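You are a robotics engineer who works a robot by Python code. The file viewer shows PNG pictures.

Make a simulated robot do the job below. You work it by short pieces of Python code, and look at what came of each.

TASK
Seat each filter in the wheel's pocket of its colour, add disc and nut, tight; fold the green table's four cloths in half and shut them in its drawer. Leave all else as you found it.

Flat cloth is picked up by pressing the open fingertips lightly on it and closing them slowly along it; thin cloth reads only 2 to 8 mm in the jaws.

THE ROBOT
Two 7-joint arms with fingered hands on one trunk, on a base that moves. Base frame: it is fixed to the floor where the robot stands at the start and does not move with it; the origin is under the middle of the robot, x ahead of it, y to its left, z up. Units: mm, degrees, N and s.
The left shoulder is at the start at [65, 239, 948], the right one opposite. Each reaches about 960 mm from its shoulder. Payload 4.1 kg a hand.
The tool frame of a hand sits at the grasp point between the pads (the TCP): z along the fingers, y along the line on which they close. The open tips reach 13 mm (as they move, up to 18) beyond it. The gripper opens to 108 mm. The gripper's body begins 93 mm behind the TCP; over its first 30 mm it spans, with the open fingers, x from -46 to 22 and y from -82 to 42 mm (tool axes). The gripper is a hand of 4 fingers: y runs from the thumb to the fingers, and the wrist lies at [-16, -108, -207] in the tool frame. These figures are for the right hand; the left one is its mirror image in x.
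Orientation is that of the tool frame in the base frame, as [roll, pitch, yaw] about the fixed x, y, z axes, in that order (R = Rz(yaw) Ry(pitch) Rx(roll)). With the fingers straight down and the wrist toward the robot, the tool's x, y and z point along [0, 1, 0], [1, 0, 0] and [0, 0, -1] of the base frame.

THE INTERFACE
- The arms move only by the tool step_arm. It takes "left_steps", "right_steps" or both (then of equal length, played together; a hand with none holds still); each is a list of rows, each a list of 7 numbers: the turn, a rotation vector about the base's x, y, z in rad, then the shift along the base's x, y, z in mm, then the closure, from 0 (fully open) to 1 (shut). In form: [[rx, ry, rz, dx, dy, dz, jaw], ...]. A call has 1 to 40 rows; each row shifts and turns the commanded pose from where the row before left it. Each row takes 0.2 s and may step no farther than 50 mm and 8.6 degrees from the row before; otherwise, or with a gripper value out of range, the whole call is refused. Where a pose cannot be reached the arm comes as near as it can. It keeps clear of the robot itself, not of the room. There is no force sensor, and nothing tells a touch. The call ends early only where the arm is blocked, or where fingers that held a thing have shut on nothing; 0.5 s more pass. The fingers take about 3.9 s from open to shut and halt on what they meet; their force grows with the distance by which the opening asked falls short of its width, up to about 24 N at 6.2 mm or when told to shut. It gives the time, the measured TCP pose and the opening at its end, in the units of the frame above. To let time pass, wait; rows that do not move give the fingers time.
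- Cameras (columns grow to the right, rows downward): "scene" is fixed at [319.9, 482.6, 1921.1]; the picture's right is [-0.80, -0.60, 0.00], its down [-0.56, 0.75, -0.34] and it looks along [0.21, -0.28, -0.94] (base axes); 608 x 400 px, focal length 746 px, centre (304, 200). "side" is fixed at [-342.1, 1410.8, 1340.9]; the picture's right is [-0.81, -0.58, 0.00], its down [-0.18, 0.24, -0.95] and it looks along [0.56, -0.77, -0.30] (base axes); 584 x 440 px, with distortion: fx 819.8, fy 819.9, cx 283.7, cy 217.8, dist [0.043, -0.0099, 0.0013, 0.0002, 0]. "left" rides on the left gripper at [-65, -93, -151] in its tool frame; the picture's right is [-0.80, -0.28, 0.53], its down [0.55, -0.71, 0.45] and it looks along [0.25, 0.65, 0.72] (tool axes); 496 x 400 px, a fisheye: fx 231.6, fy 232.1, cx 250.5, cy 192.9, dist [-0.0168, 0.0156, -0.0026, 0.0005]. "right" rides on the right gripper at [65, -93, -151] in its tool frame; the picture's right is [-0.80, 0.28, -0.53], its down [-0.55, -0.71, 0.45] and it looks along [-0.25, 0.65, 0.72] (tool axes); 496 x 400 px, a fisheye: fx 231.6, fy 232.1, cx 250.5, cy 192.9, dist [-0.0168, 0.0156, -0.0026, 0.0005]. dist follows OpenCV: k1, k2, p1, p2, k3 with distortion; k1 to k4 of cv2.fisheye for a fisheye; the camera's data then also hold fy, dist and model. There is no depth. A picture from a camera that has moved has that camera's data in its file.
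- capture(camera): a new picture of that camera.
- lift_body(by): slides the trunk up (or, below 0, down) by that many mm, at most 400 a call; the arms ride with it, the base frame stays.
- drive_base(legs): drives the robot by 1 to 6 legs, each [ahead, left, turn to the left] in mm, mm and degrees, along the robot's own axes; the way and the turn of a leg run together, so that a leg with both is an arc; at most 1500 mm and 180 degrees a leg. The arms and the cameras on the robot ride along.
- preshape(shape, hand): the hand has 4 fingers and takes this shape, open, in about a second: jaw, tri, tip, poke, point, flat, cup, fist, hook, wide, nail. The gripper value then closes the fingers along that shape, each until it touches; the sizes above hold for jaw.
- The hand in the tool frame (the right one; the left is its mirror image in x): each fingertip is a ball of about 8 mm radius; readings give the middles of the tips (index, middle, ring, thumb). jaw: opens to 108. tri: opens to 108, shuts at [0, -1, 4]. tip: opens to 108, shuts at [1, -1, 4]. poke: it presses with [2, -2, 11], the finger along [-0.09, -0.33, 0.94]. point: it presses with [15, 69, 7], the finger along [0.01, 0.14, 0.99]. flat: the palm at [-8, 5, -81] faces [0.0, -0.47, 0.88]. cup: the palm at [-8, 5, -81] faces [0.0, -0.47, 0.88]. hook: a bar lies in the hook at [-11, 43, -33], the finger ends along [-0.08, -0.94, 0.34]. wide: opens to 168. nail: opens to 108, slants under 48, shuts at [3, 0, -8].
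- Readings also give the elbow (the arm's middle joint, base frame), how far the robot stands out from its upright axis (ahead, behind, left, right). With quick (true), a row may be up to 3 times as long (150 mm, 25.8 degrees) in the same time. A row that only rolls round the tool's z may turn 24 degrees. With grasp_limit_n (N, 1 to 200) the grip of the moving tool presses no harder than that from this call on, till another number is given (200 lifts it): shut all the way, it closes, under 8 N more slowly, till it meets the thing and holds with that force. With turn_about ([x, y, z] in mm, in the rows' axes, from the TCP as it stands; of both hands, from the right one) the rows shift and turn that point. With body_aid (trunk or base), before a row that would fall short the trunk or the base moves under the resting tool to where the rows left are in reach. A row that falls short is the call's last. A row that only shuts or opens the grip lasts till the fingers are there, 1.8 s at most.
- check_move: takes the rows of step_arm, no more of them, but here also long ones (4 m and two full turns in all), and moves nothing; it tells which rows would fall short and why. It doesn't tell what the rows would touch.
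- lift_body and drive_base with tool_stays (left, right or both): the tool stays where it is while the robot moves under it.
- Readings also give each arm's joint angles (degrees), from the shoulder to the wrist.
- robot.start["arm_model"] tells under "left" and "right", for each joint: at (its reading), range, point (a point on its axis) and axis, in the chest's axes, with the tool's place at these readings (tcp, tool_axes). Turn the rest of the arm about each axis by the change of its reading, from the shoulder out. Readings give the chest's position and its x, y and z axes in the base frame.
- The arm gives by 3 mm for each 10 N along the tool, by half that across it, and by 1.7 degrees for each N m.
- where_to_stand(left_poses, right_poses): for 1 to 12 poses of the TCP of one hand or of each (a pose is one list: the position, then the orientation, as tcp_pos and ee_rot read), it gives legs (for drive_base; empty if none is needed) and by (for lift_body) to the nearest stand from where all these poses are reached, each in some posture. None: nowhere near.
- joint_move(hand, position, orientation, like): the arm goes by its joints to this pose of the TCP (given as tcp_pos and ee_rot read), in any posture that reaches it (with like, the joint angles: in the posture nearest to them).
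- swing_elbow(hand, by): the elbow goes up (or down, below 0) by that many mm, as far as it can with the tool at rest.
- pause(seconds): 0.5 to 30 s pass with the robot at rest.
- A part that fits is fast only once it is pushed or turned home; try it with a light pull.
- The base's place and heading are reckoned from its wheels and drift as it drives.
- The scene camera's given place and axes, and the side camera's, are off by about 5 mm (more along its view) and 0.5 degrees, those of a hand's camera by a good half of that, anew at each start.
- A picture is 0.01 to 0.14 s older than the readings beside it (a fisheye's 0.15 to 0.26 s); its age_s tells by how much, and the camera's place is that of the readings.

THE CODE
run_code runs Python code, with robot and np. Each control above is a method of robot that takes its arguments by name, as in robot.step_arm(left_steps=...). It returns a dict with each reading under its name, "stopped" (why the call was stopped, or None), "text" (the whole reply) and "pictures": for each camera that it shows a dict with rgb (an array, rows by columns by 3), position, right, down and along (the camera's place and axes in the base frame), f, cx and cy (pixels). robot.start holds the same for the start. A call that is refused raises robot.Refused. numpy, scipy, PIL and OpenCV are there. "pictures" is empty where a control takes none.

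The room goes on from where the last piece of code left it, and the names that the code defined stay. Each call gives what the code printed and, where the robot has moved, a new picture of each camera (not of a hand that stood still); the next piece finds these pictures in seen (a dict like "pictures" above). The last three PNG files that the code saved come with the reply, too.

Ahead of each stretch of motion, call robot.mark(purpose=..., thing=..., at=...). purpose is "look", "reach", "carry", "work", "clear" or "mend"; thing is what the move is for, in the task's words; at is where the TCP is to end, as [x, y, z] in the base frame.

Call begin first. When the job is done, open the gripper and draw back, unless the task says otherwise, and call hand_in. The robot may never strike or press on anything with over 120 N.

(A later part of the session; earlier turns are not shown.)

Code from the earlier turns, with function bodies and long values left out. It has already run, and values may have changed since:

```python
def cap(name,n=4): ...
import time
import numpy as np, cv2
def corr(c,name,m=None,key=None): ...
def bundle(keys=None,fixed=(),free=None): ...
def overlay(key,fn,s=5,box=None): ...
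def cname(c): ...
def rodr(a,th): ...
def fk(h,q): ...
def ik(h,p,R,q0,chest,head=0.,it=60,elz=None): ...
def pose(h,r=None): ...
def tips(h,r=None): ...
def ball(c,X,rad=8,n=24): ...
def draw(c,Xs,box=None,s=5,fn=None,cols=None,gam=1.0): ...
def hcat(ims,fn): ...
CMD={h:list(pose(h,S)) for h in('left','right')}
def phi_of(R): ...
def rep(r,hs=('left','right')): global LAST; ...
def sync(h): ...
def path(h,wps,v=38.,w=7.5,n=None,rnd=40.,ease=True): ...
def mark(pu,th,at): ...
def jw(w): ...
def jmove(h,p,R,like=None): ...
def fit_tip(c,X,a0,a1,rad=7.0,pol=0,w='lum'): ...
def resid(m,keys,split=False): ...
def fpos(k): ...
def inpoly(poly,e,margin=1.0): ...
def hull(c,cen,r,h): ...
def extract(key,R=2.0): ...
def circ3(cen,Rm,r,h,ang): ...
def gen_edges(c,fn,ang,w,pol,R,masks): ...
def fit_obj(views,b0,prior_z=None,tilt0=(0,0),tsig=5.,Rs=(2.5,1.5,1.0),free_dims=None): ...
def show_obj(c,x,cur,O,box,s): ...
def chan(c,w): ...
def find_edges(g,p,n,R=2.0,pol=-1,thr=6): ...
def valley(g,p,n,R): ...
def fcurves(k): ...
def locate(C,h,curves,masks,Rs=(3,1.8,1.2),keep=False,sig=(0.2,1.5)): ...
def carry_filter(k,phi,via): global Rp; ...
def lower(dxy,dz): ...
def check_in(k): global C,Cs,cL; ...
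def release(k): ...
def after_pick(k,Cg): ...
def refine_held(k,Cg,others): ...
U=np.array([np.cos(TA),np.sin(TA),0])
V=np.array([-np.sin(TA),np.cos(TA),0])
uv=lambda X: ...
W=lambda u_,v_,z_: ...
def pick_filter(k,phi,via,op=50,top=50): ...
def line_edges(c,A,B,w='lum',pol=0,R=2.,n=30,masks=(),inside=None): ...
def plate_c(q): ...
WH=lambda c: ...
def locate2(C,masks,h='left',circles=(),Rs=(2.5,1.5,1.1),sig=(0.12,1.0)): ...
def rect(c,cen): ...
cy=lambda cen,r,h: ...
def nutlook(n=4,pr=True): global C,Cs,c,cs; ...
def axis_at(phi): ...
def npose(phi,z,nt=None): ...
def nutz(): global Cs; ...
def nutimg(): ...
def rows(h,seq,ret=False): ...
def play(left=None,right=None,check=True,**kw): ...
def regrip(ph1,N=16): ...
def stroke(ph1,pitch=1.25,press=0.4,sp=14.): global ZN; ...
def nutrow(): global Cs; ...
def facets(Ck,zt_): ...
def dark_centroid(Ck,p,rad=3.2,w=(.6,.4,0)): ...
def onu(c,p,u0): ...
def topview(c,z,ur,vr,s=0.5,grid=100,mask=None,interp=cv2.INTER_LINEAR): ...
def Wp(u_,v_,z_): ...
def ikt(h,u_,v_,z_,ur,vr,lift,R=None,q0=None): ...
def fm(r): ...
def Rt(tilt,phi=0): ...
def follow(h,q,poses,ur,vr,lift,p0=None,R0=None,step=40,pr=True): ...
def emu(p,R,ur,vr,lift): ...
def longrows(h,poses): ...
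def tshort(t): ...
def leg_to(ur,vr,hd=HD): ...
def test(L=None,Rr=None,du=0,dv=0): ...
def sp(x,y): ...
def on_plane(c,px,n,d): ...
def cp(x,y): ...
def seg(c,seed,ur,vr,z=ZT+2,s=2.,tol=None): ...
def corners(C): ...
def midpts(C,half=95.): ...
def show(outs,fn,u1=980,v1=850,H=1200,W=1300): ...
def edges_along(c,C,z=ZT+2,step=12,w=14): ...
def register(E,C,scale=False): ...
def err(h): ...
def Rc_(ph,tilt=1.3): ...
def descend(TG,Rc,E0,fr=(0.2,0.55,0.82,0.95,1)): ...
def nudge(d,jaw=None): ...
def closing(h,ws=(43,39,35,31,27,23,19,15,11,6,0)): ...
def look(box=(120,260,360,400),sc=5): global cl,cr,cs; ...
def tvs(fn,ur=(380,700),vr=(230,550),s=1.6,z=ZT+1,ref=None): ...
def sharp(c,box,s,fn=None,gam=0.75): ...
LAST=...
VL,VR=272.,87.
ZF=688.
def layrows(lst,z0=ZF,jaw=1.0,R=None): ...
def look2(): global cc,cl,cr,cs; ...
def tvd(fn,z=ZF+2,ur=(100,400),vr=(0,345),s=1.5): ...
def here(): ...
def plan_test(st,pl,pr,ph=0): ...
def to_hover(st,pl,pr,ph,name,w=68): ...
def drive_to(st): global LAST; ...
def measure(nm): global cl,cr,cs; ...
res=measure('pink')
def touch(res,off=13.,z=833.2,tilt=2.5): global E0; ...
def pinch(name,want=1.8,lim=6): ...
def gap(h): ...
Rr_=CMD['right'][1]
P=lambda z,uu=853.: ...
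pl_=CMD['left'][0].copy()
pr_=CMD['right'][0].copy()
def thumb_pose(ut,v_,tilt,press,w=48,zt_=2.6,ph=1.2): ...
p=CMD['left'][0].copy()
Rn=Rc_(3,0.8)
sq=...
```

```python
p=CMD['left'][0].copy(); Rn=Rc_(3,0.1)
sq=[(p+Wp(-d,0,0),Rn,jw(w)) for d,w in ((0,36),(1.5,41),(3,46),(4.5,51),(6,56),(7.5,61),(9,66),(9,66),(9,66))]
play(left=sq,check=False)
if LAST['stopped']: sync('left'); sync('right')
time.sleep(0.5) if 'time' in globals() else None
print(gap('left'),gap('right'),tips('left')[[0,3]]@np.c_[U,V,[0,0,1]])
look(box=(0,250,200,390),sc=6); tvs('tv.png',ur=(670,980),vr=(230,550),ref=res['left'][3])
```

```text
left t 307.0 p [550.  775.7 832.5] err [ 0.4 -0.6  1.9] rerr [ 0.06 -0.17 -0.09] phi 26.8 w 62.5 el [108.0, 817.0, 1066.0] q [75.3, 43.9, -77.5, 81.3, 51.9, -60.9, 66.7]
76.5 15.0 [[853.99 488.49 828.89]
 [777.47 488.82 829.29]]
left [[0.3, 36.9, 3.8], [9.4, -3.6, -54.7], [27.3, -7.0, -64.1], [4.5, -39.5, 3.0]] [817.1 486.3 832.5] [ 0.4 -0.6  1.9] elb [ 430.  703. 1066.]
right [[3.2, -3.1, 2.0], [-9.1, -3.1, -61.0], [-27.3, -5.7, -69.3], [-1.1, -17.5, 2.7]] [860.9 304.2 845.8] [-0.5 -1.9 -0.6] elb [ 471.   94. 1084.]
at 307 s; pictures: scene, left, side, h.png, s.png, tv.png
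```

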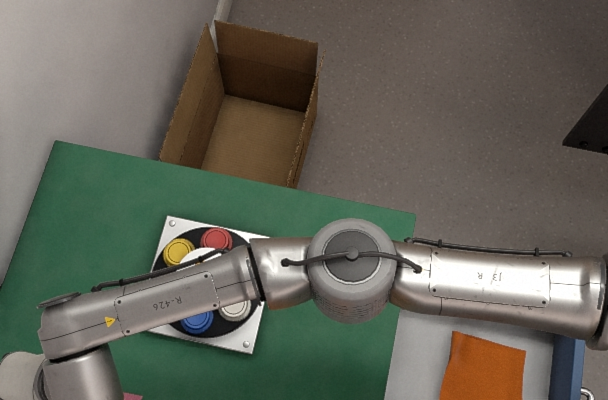

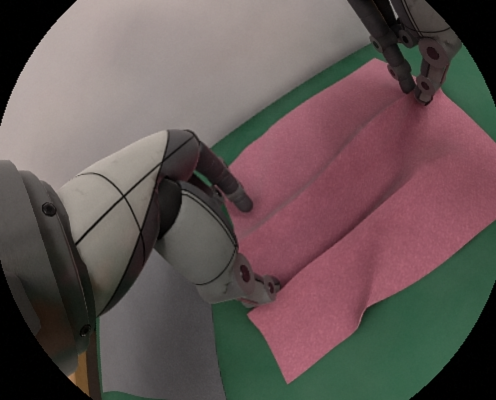

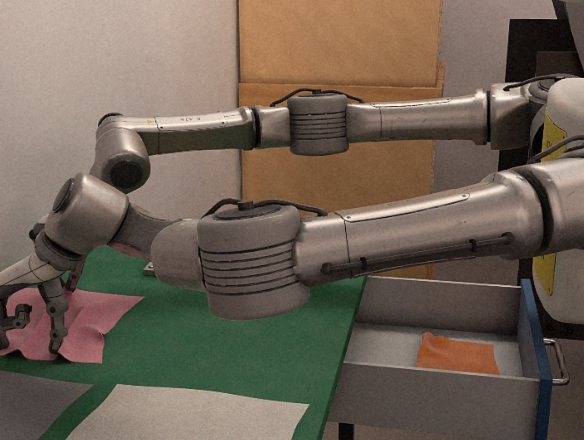

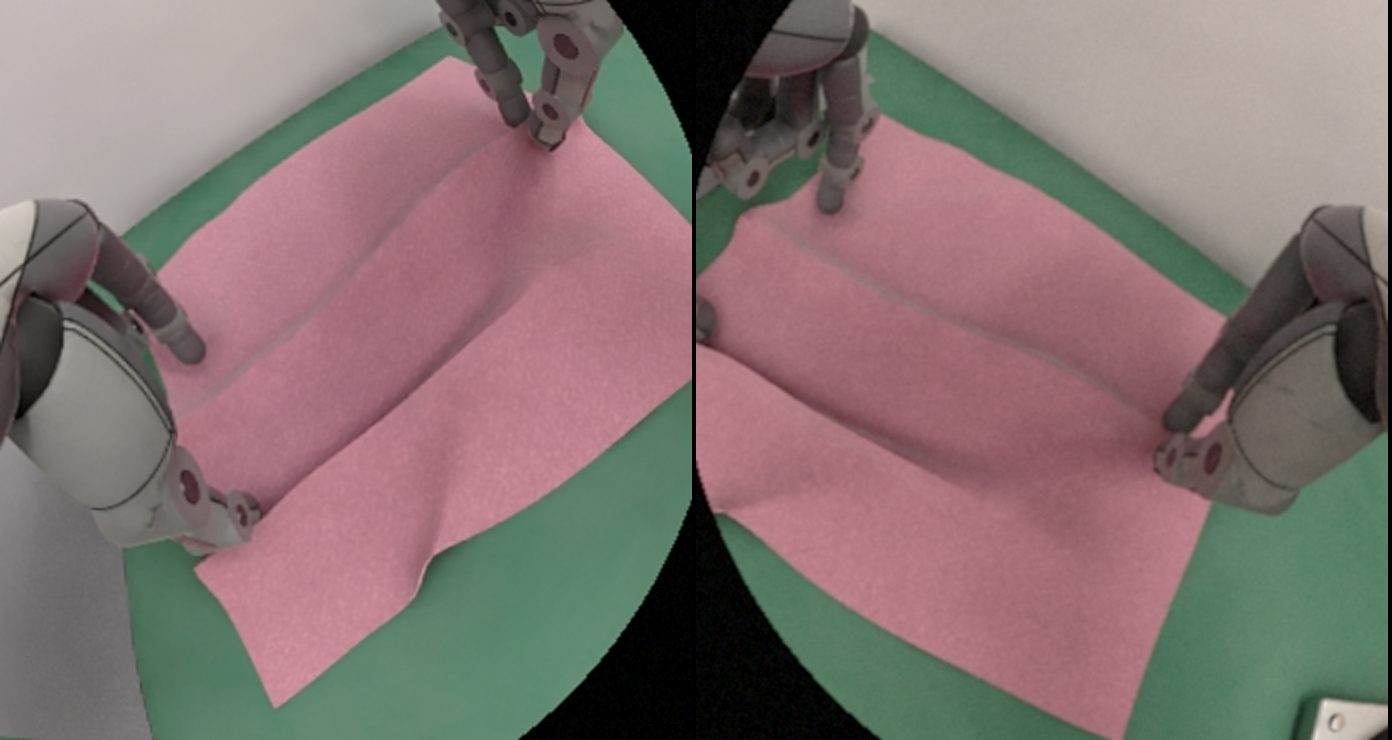

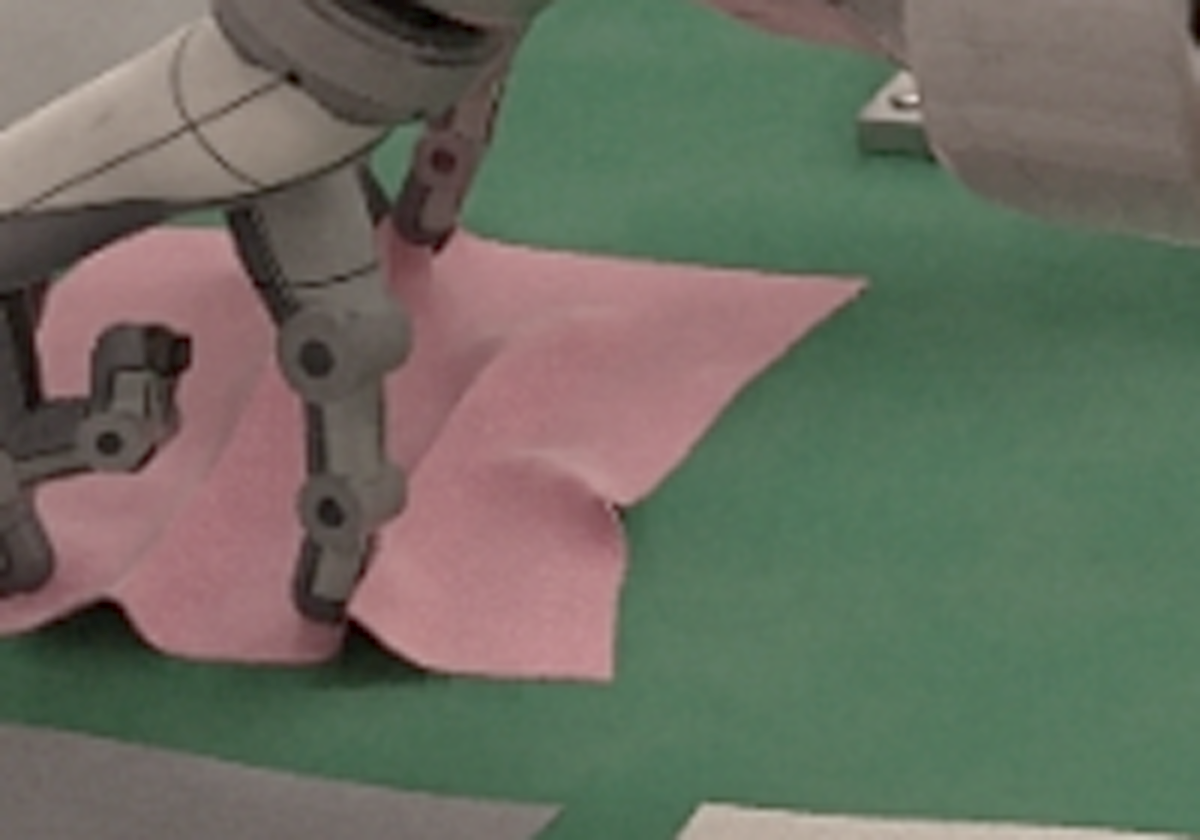

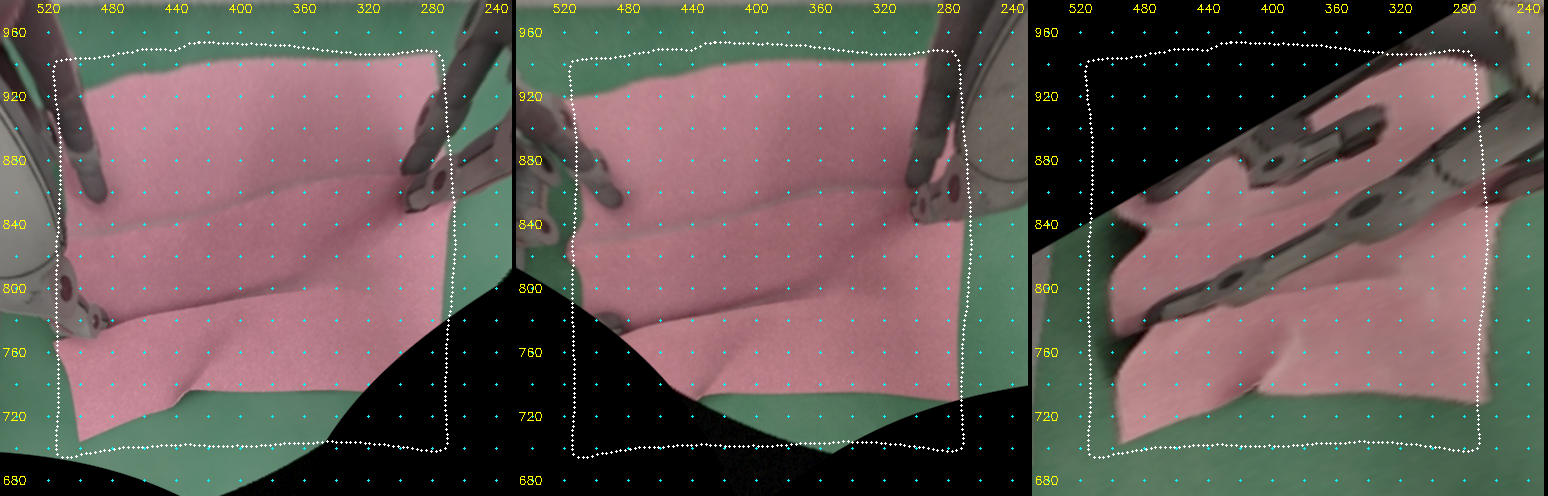

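```python
mark('mend','pink cloth',Wp(832,487,833))
p=CMD['left'][0].copy(); Rn=Rc_(4,0.3); P=lambda z:Wp(816.5,487,z)
play(left=[(P(840),Rn,jw(66)),(P(840),Rn,jw(33)),(P(840),Rn,jw(33))],check=False)
if LAST['stopped']: sync('left'); sync('right')
play(left=[(P(834),Rn,jw(33)),(P(830.8),Rn,jw(33))],check=False)
if LAST['stopped']: sync('left'); sync('right')
print(gap('left'),gap('right'),tips('left')[[0,3]]@np.c_[U,V,[0,0,1]])
look(box=(0,250,200,390),sc=6); tvs('tv.png',ur=(670,980),vr=(230,550),ref=res['left'][3])
```

```text
left t 309.2 p [549.  776.2 839.5] err [-0.1  0.1 -0.5] rerr [ 0.01  0.01 -0.12] phi 27.8 w 32.6 el [107.0, 818.0, 1070.0] q [75.7, 44.2, -77.1, 81.9, 52.0, -62.2, 67.6]
left t 310.1 p [548.9 776.8 833.3] err [-0.2  0.7  2.5] rerr [ 0.01  0.01 -0.12] phi 27.8 w 29.9 el [108.0, 817.0, 1065.0] q [75.1, 43.9, -77.2, 81.3, 51.4, -61.7, 67.6]
47.1 15.0 [[839.91 489.76 829.92]
 [792.89 486.96 829.28]]
left [[0.4, 23.4, 3.5], [9.0, -4.4, -50.8], [26.6, -8.0, -58.9], [0.8, -23.7, 3.9]] [816.6 487.8 833.3] [-0.2  0.7  2.5] elb [ 430.  703. 1065.]
right [[3.2, -3.1, 2.0], [-9.1, -3.1, -61.0], [-27.3, -5.7, -69.3], [-1.1, -17.5, 2.7]] [860.7 304.3 846. ] [-0.7 -1.9 -0.4] elb [ 471.   94. 1084.]
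at 310 s; pictures: scene, left, side, h.png, s.png, tv.png
```

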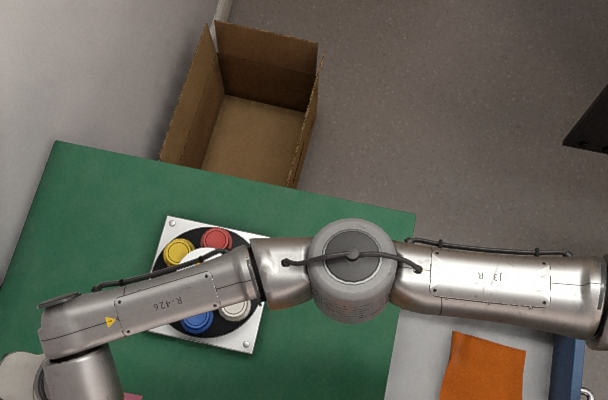

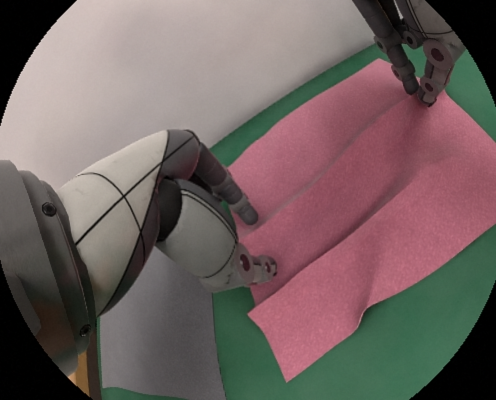

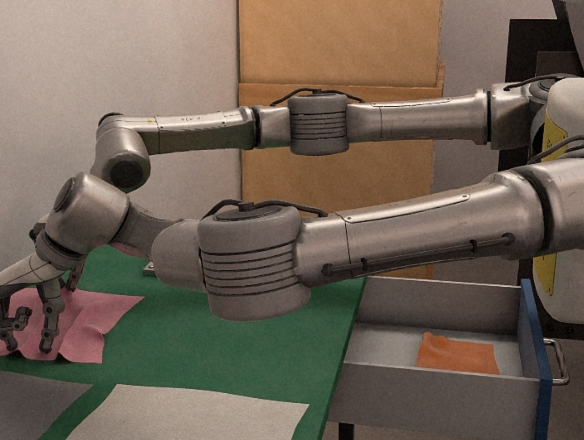

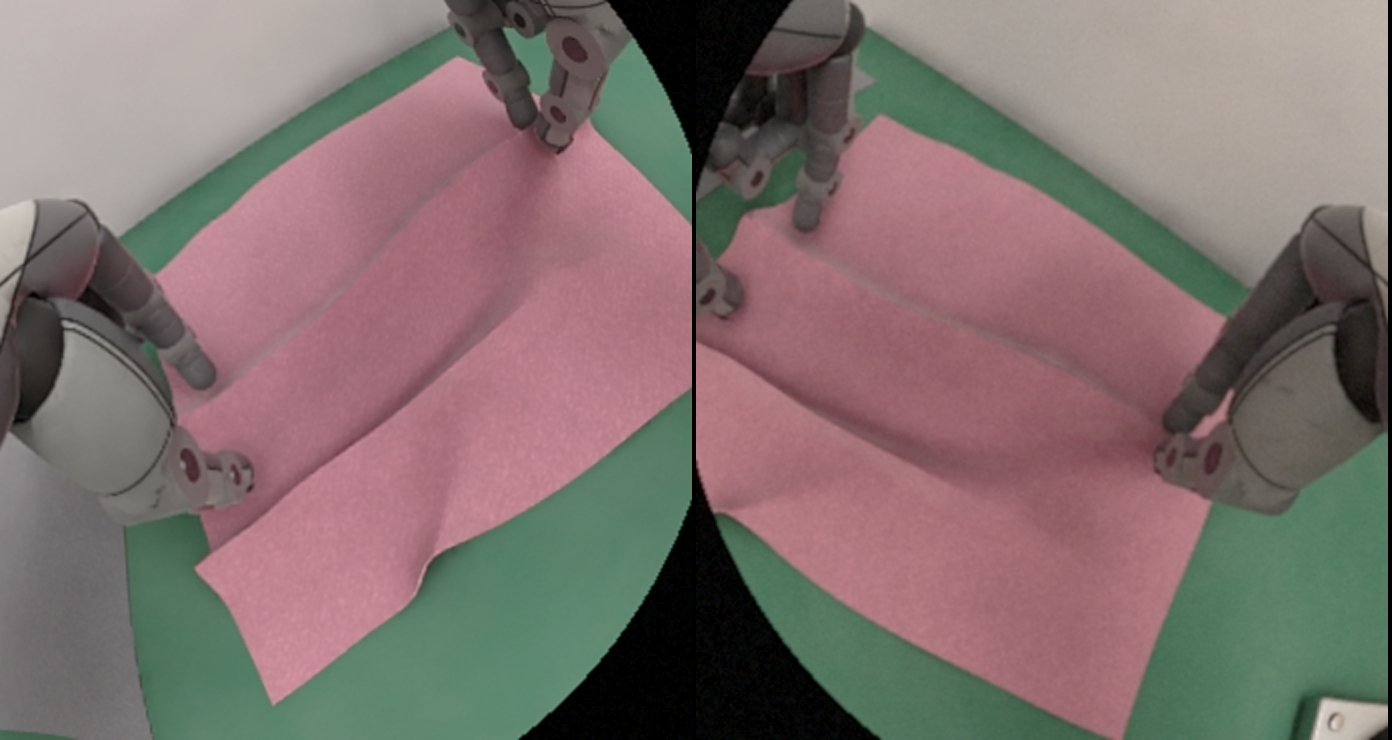

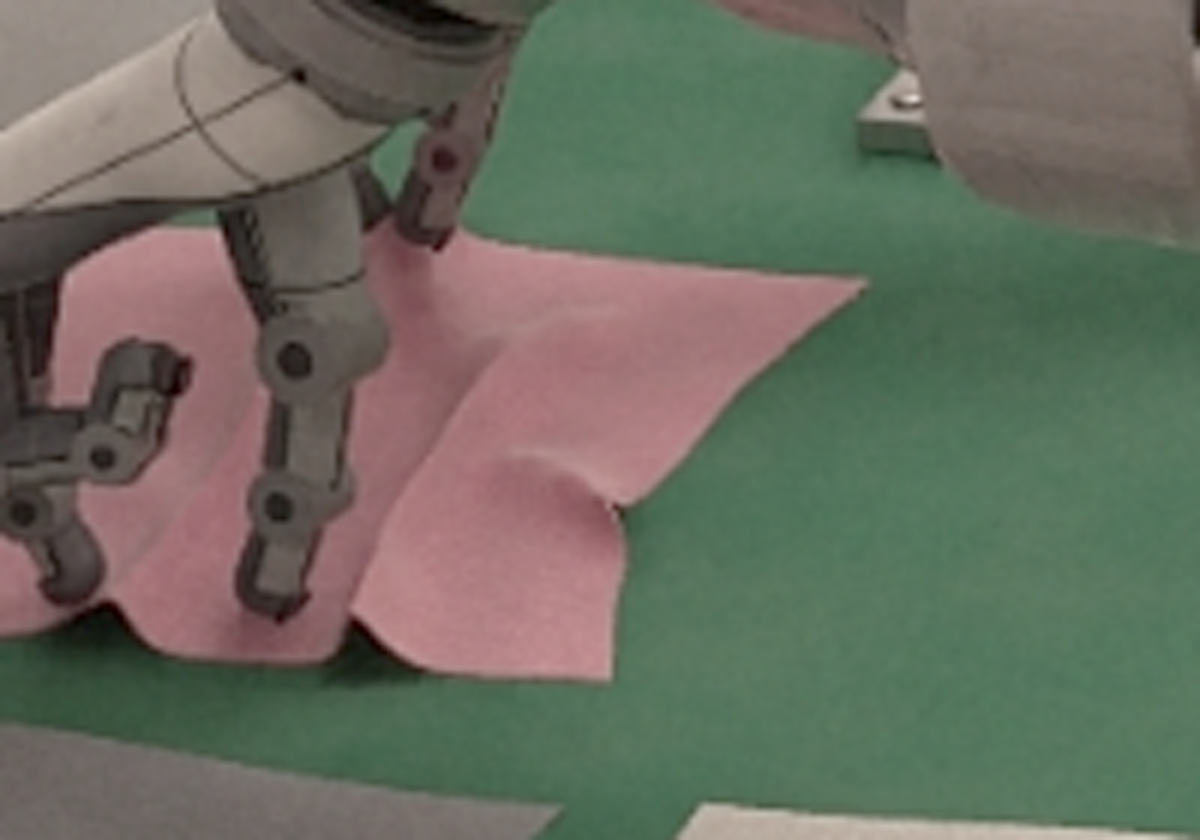

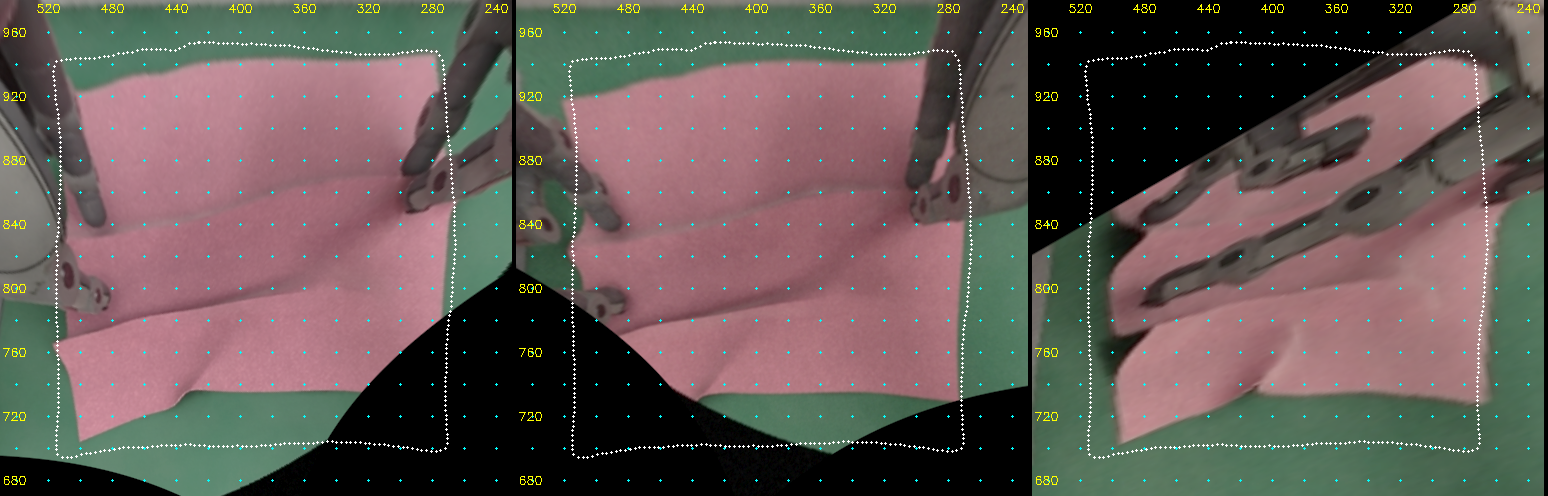

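```python
p=CMD['left'][0].copy(); R_=CMD['left'][1]
sq=[(p+Wp(d,0,0.06*d),R_,1.0) for d in np.minimum(np.arange(1,12)*1.5,16)]; sq+=[sq[-1]]
play(left=sq,check=False,grasp_limit_n=5)
if LAST['stopped']: sync('left'); sync('right')
print(gap('left'),gap('right'),tips('left')[[0,3]]@np.c_[U,V,[0,0,1]])
look(box=(0,250,200,390),sc=6); tvs('tv.png',ur=(670,980),vr=(230,550),ref=res['left'][3])
```

```text
left t 313.0 p [563.4 782.3 833.2] err [-0.3 -0.3  1.4] rerr [-0.13  0.05 -0.12] phi 27.8 w 1.3 el [119.0, 808.0, 1064.0] q [75.8, 41.8, -77.0, 76.6, 52.9, -60.4, 64.9]
15.8 15.0 [[841.75 486.07 829.64]
 [825.96 485.4  829.18]]
left [[-1.5, 9.6, 3.6], [9.0, -2.8, -61.5], [26.8, -5.6, -69.0], [-1.1, -6.2, 4.0]] [832.1 486.9 833.2] [-0.3 -0.3  1.4] elb [ 436.  690. 1064.]
right [[3.2, -3.1, 2.0], [-9.1, -3.1, -61.0], [-27.3, -5.7, -69.3], [-1.1, -17.5, 2.7]] [860.8 304.  846. ] [-0.5 -2.1 -0.4] elb [ 471.   94. 1084.]
at 313 s; pictures: scene, left, side, h.png, s.png, tv.png
```

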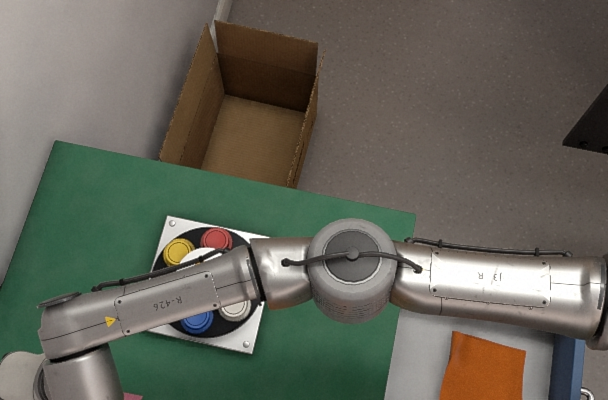

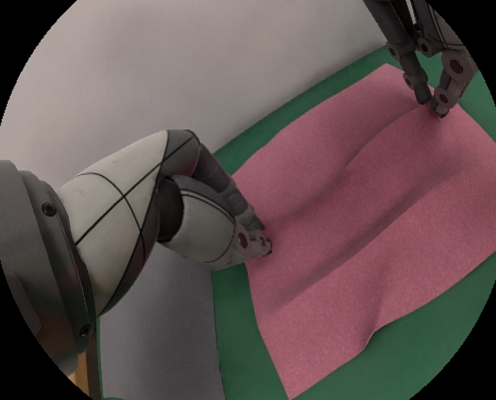

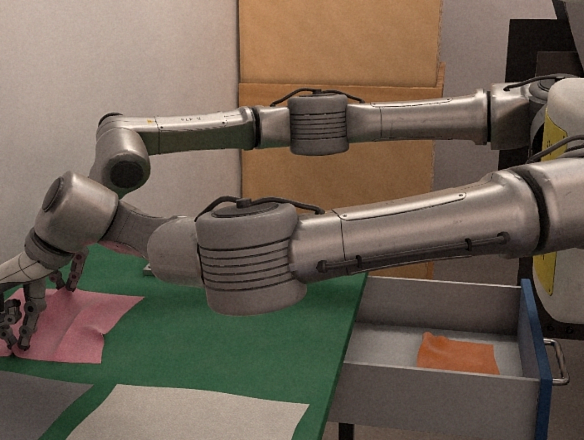

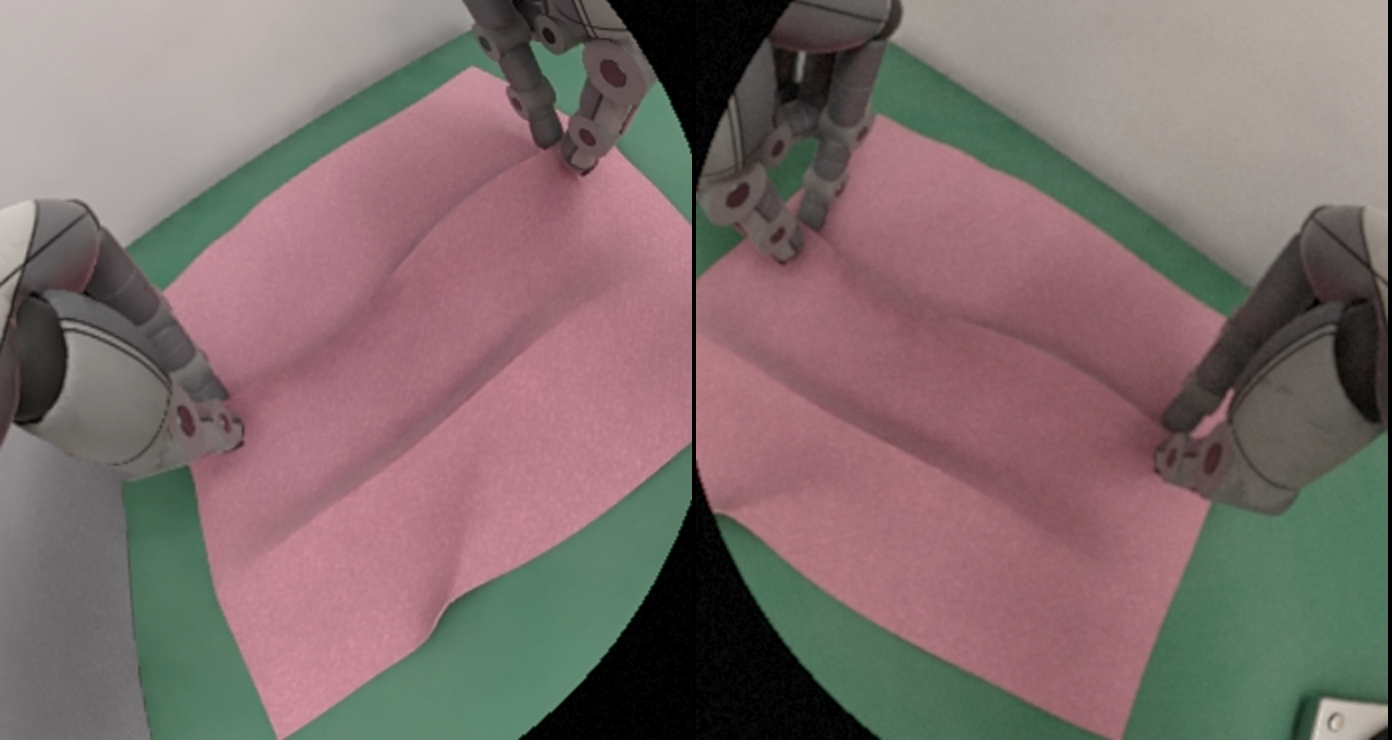

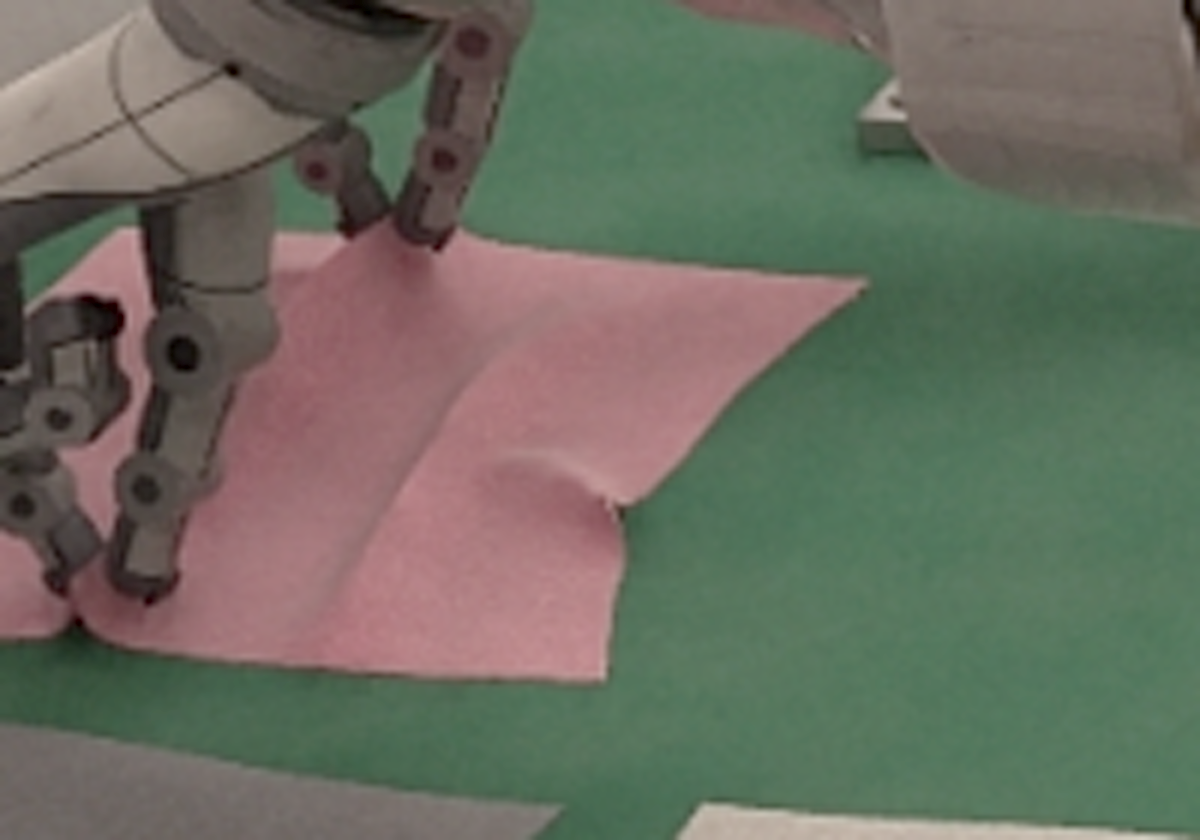

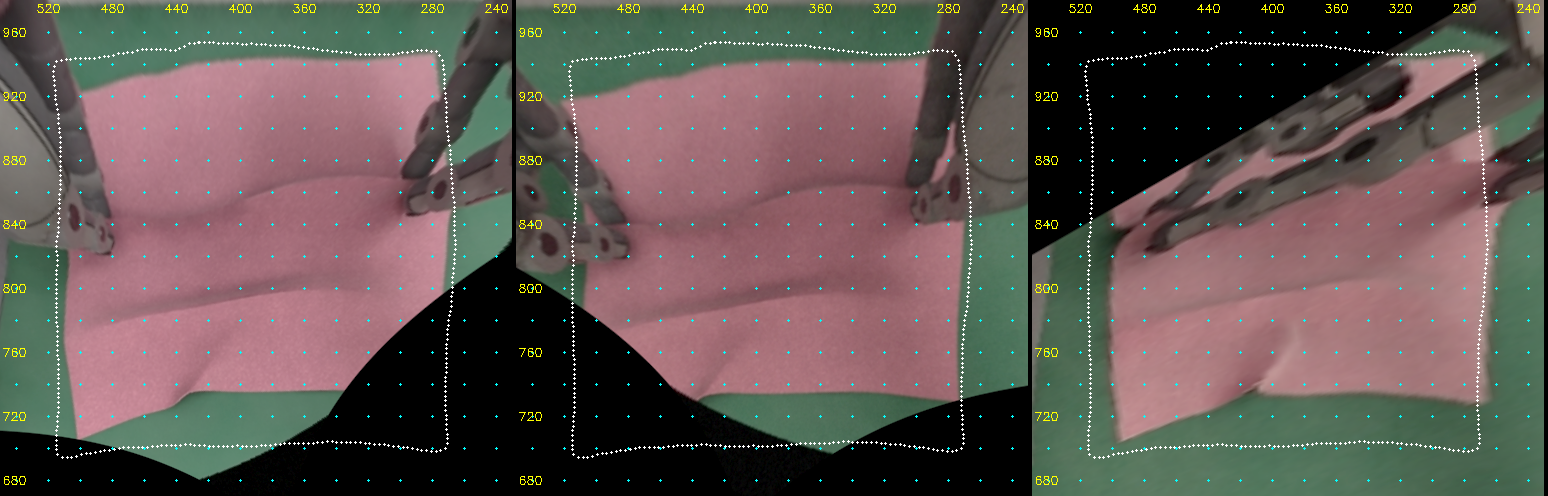

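```python
mark('work','pink cloth',Wp(825,487,980))
sq={'left':path('left',[(Wp(832,487,848),None,None),(Wp(825,487,985),Rt(0),None)],n=11,rnd=10),'right':path('right',[(Wp(858,306,852),None,None),(Wp(836,306,985),Rt(0),None)],n=11,rnd=10)}
print([uv(p).round().tolist() for p,_,_ in sq['left']]); print([uv(p).round().tolist() for p,_,_ in sq['right']])
play(**sq)
if LAST['stopped']: sync('left'); sync('right')
print(gap('left'),gap('right'))
look(box=(0,180,200,390),sc=5)
```

```text
[[832.0, 487.0, 839.0], [832.0, 487.0, 855.0], [831.0, 487.0, 871.0], [830.0, 487.0, 887.0], [829.0, 487.0, 903.0], [828.0, 487.0, 919.0], [828.0, 487.0, 935.0], [827.0, 487.0, 951.0], [826.0, 487.0, 967.0], [825.0, 487.0, 979.0], [825.0, 487.0, 985.0]]
[[859.0, 306.0, 852.0], [856.0, 306.0, 866.0], [853.0, 306.0, 881.0], [851.0, 306.0, 895.0], [848.0, 306.0, 910.0], [846.0, 306.0, 925.0], [844.0, 306.0, 939.0], [841.0, 306.0, 954.0], [839.0, 306.0, 968.0], [837.0, 306.0, 980.0], [836.0, 306.0, 985.0]]
left t 315.7 p [557.6 779.7 984.6] err [ 0.7  0.2 -0.4] rerr [-0.1  -0.05  0.09] phi 24.0 w 1.8 el [112.0, 813.0, 1149.0] q [87.6, 47.0, -73.0, 79.4, 66.3, -68.8, 55.2]
right t 315.7 p [640.3 616.4 985.1] err [ 0.  -2.1  0.1] rerr [-0.19  0.13  0.09] phi 24.0 w 5.9 el [398.0, 257.0, 1161.0] q [95.5, 23.8, -65.4, 39.2, -113.3, 70.2, -143.1]
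15.8 15.0
left [[-1.3, 11.1, 4.3], [9.0, -2.8, -61.5], [27.3, -4.5, -69.0], [-2.0, -4.6, 3.0]] [825.7 486.9 984.6] [ 0.7  0.2 -0.4] elb [ 432.  698. 1149.]
right [[3.2, -3.1, 2.0], [-9.1, -3.1, -61.0], [-27.3, -5.7, -69.3], [-1.1, -17.5, 2.7]] [835.1 304.1 985.1] [ 0.  -2.1  0.1] elb [ 468.   74. 1161.]
at 317 s; pictures: scene, right, left, side, h.png, s.png
```

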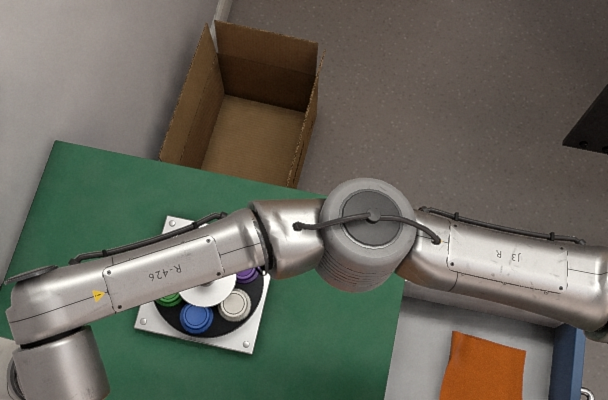

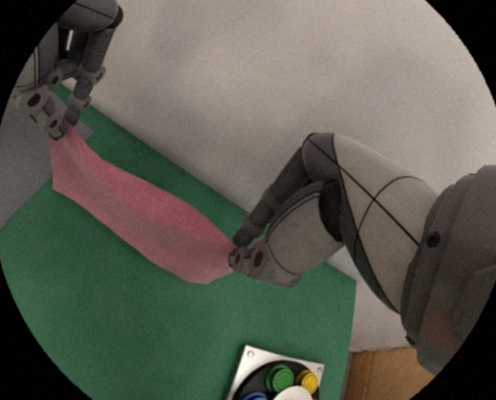

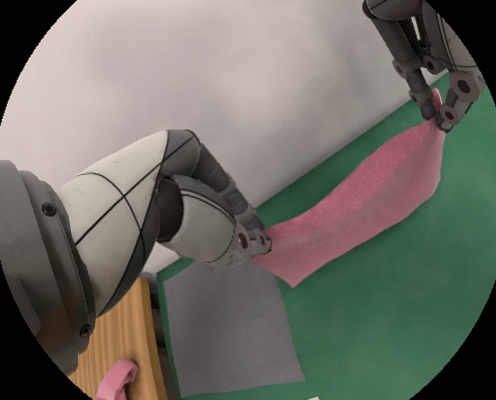

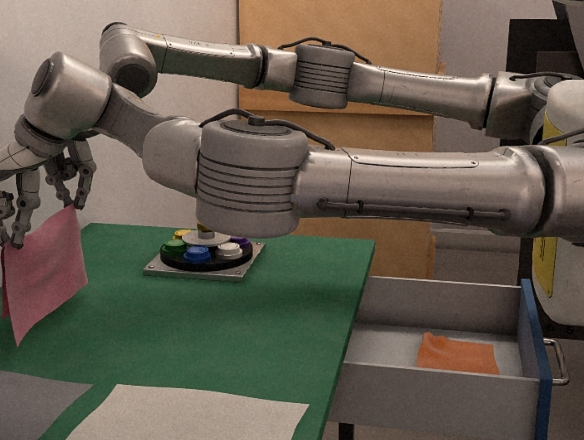

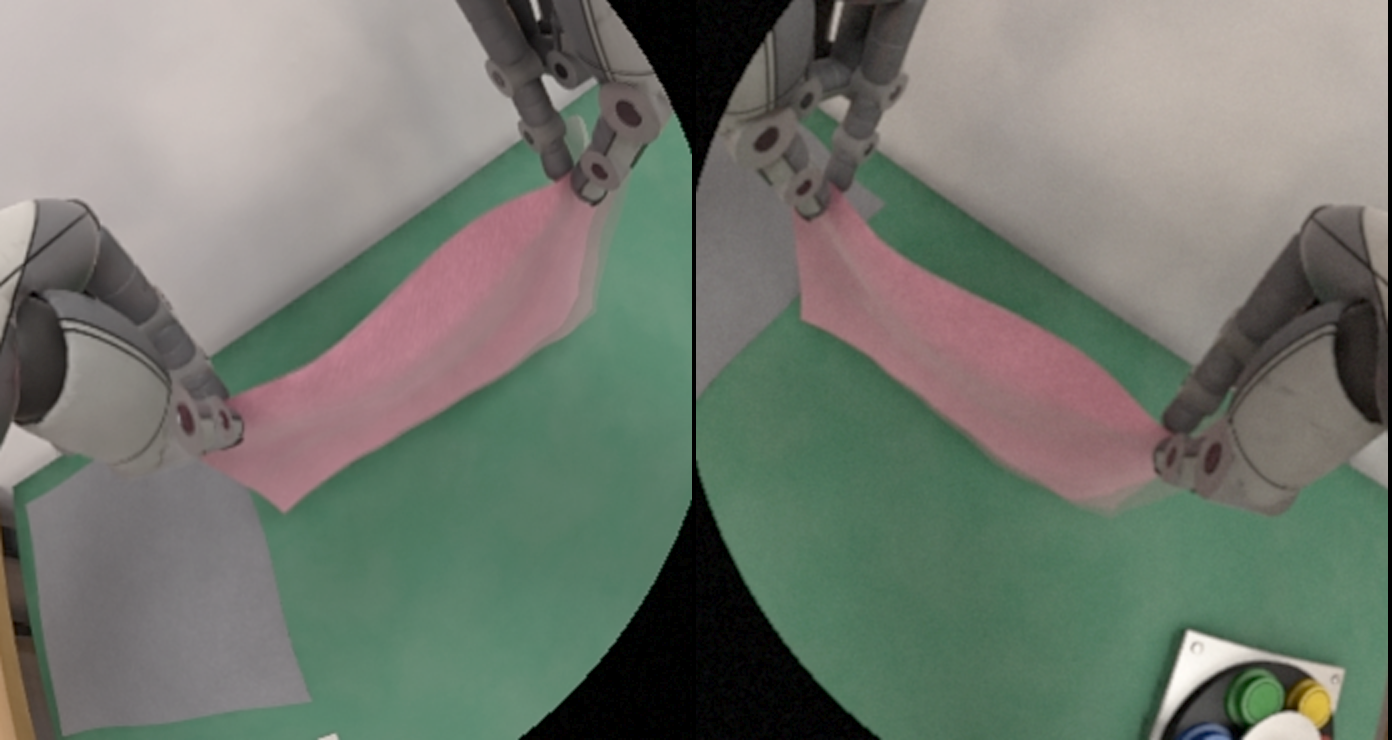

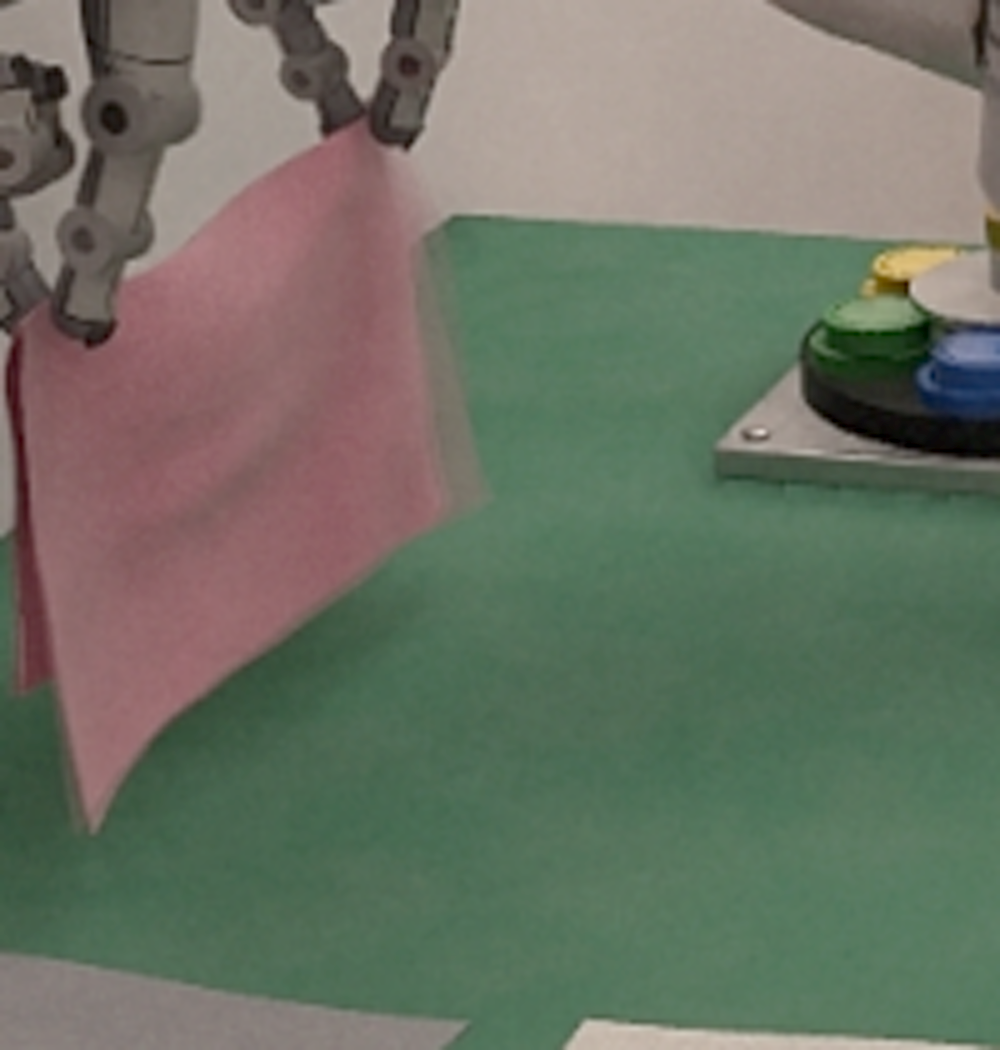

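```python
mark('carry','pink cloth',Wp(220,VL,720))
drive_to((-320,304))
print(gap('left'),gap('right'))
cs=corr(cap('side',3),'side'); cl=corr(cap('left',3),'left'); cr=corr(cap('right',3),'right')
cs=corr(cap('side',3),'side'); draw(cs,[tips('left')[[0,3]],tips('right')[[0,3]]],box=(160,180,330,390),s=5,fn='s.png',gam=0.7,cols=[(255,0,0)]*2);
```

```text
[-313.7, 2.1, 0.0] stopped None t 319.5 [-316.9  307.9   24. ] [-407.8, 153.4, 1085.2]
left [513.6 487.4 984. ] 1.3 [-1.1, 10.8, 4.0] [-2.0, -4.6, 3.0] elb [ 120.  698. 1149.] E before [ 0.7  0.2 -0.4]
right [523.2 304.4 984. ] 5.9 [3.2, -3.1, 2.0] [-1.1, -17.5, 2.7] elb [ 156.   73. 1160.] E before [ 0.  -2.1  0.1]
15.5 15.0
at 321 s; pictures: scene, right, left, side, s.png
```

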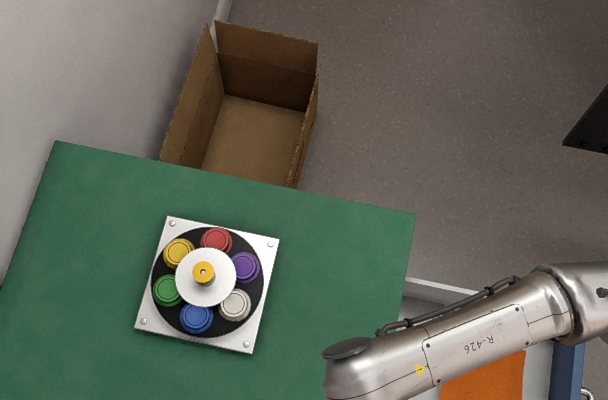

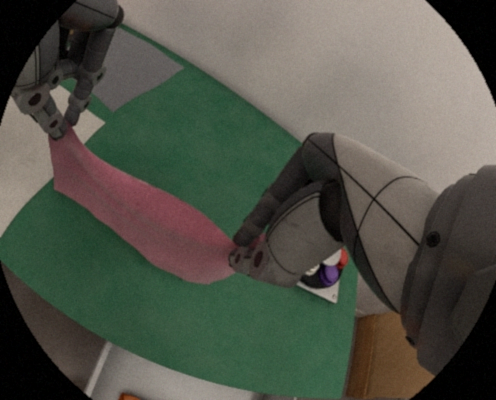

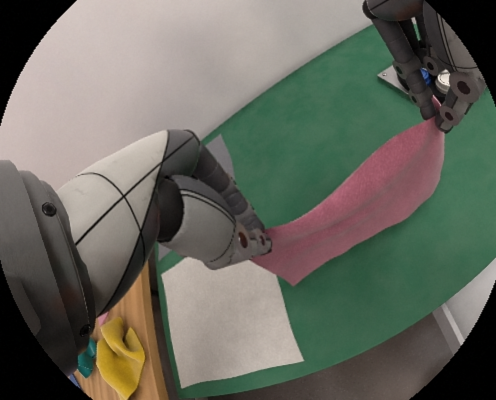

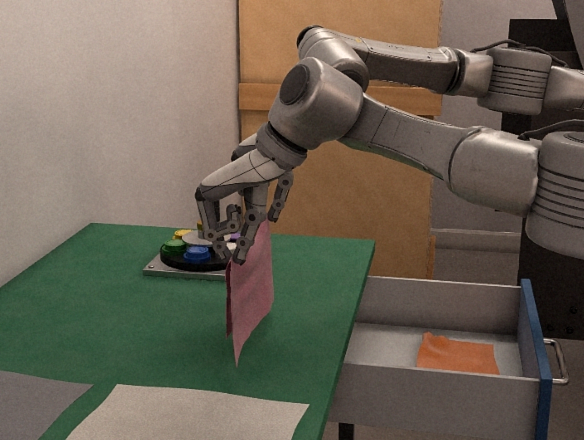

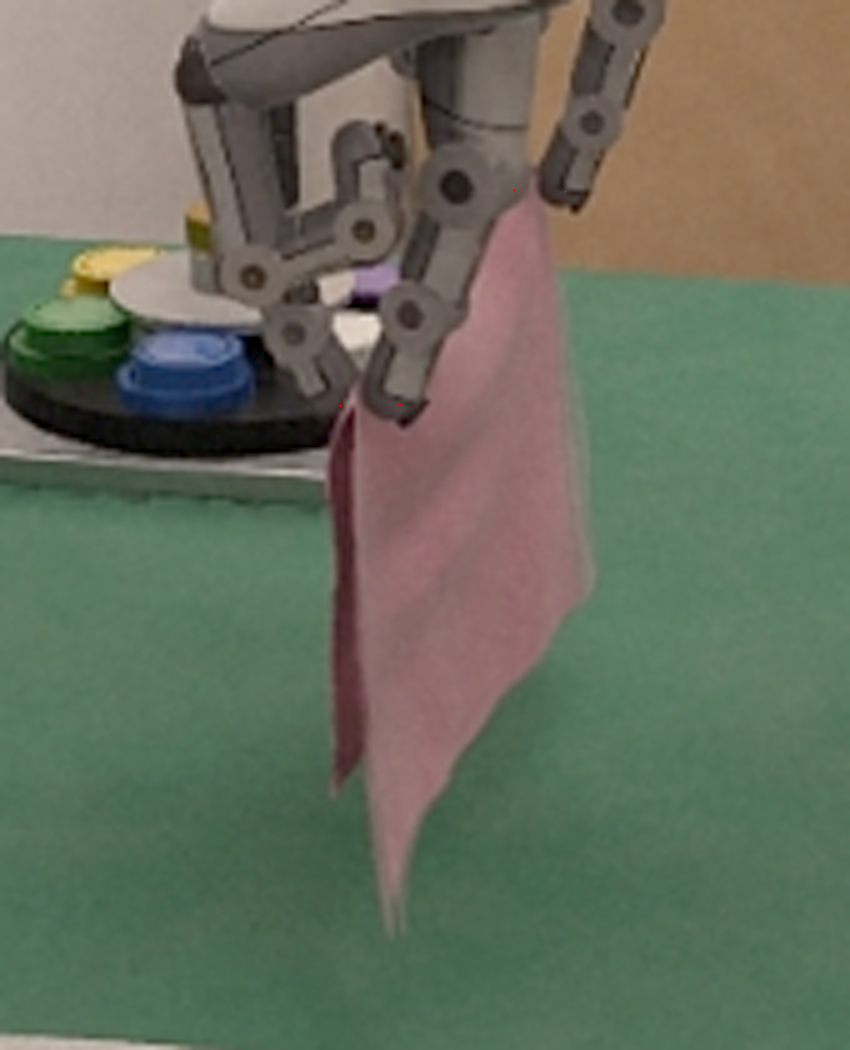

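```python
VL,VR=270.,88.5
def pinch_pose(h,up,hh,tilt,v_,z0=ZF):
    t=np.array(LAST[h+'_fingertips']); m=(t[0]+t[3])/2; R_=Rt(tilt); m[0]=0
    return Wp(up,v_,z0+hh)-R_@m,R_
profL=[(330,152),(327,142),(320,131),(313,121),(320,114),(332,109),(325,102),(313,95),(297,84),(278,68),(260,52),(246,38),(237,30)]
profR=[(330,152),(329,142),(324,133),(318,124),(321,119),(325,115),(318,108),(306,100),(290,88),(271,71),(253,54),(239,39),(230,30)]
tl=[10,10,10,10,10,10,10,9,7,5,3,1,0]
LAY={h:[(*pinch_pose(h,a,b,t,v_),1.0) for (a,b),t in zip(pf,tl)] for h,pf,v_ in (('left',profL,VL),('right',profR,VR))}
sq={}
for h,v_ in (('left',VL),('right',VR)):
    c0=uv(CMD[h][0]); e=uv(LAY[h][0][0])
    sq[h]=path(h,[(Wp(e[0]+55,v_+70,982),Rt(3),None),(Wp(e[0]-2,v_,950),Rt(7),None),(LAY[h][0][0],LAY[h][0][1],None)],n=15,rnd=40)
print(robot.check_move(left_steps=rows('left',sq['left']+LAY['left']),right_steps=rows('right',sq['right']+LAY['right']))['text'])
print([uv(p).round().tolist() for p,_,_ in sq['right']])
```

```text
every row is in reach
left fingertips at the last pose, as now bent (base frame): [[113.0, 345.0, 718.0], [97.0, 349.0, 783.0], [88.0, 364.0, 791.0], [100.0, 338.0, 719.0]]
right fingertips at the last pose, as now bent (base frame): [[180.0, 180.0, 718.0], [184.0, 168.0, 781.0], [189.0, 151.0, 789.0], [167.0, 171.0, 717.0]]
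[[514.0, 294.0, 984.0], [494.0, 272.0, 984.0], [475.0, 250.0, 983.0], [456.0, 228.0, 983.0], [437.0, 206.0, 983.0], [418.0, 185.0, 982.0], [399.0, 163.0, 980.0], [381.0, 142.0, 974.0], [364.0, 120.0, 965.0], [349.0, 102.0, 952.0], [341.0, 92.0, 933.0], [339.0, 88.0, 907.0], [339.0, 88.0, 878.0], [340.0, 88.0, 854.0], [340.0, 88.0, 844.0]]
at 323 s; pictures: scene, side
```

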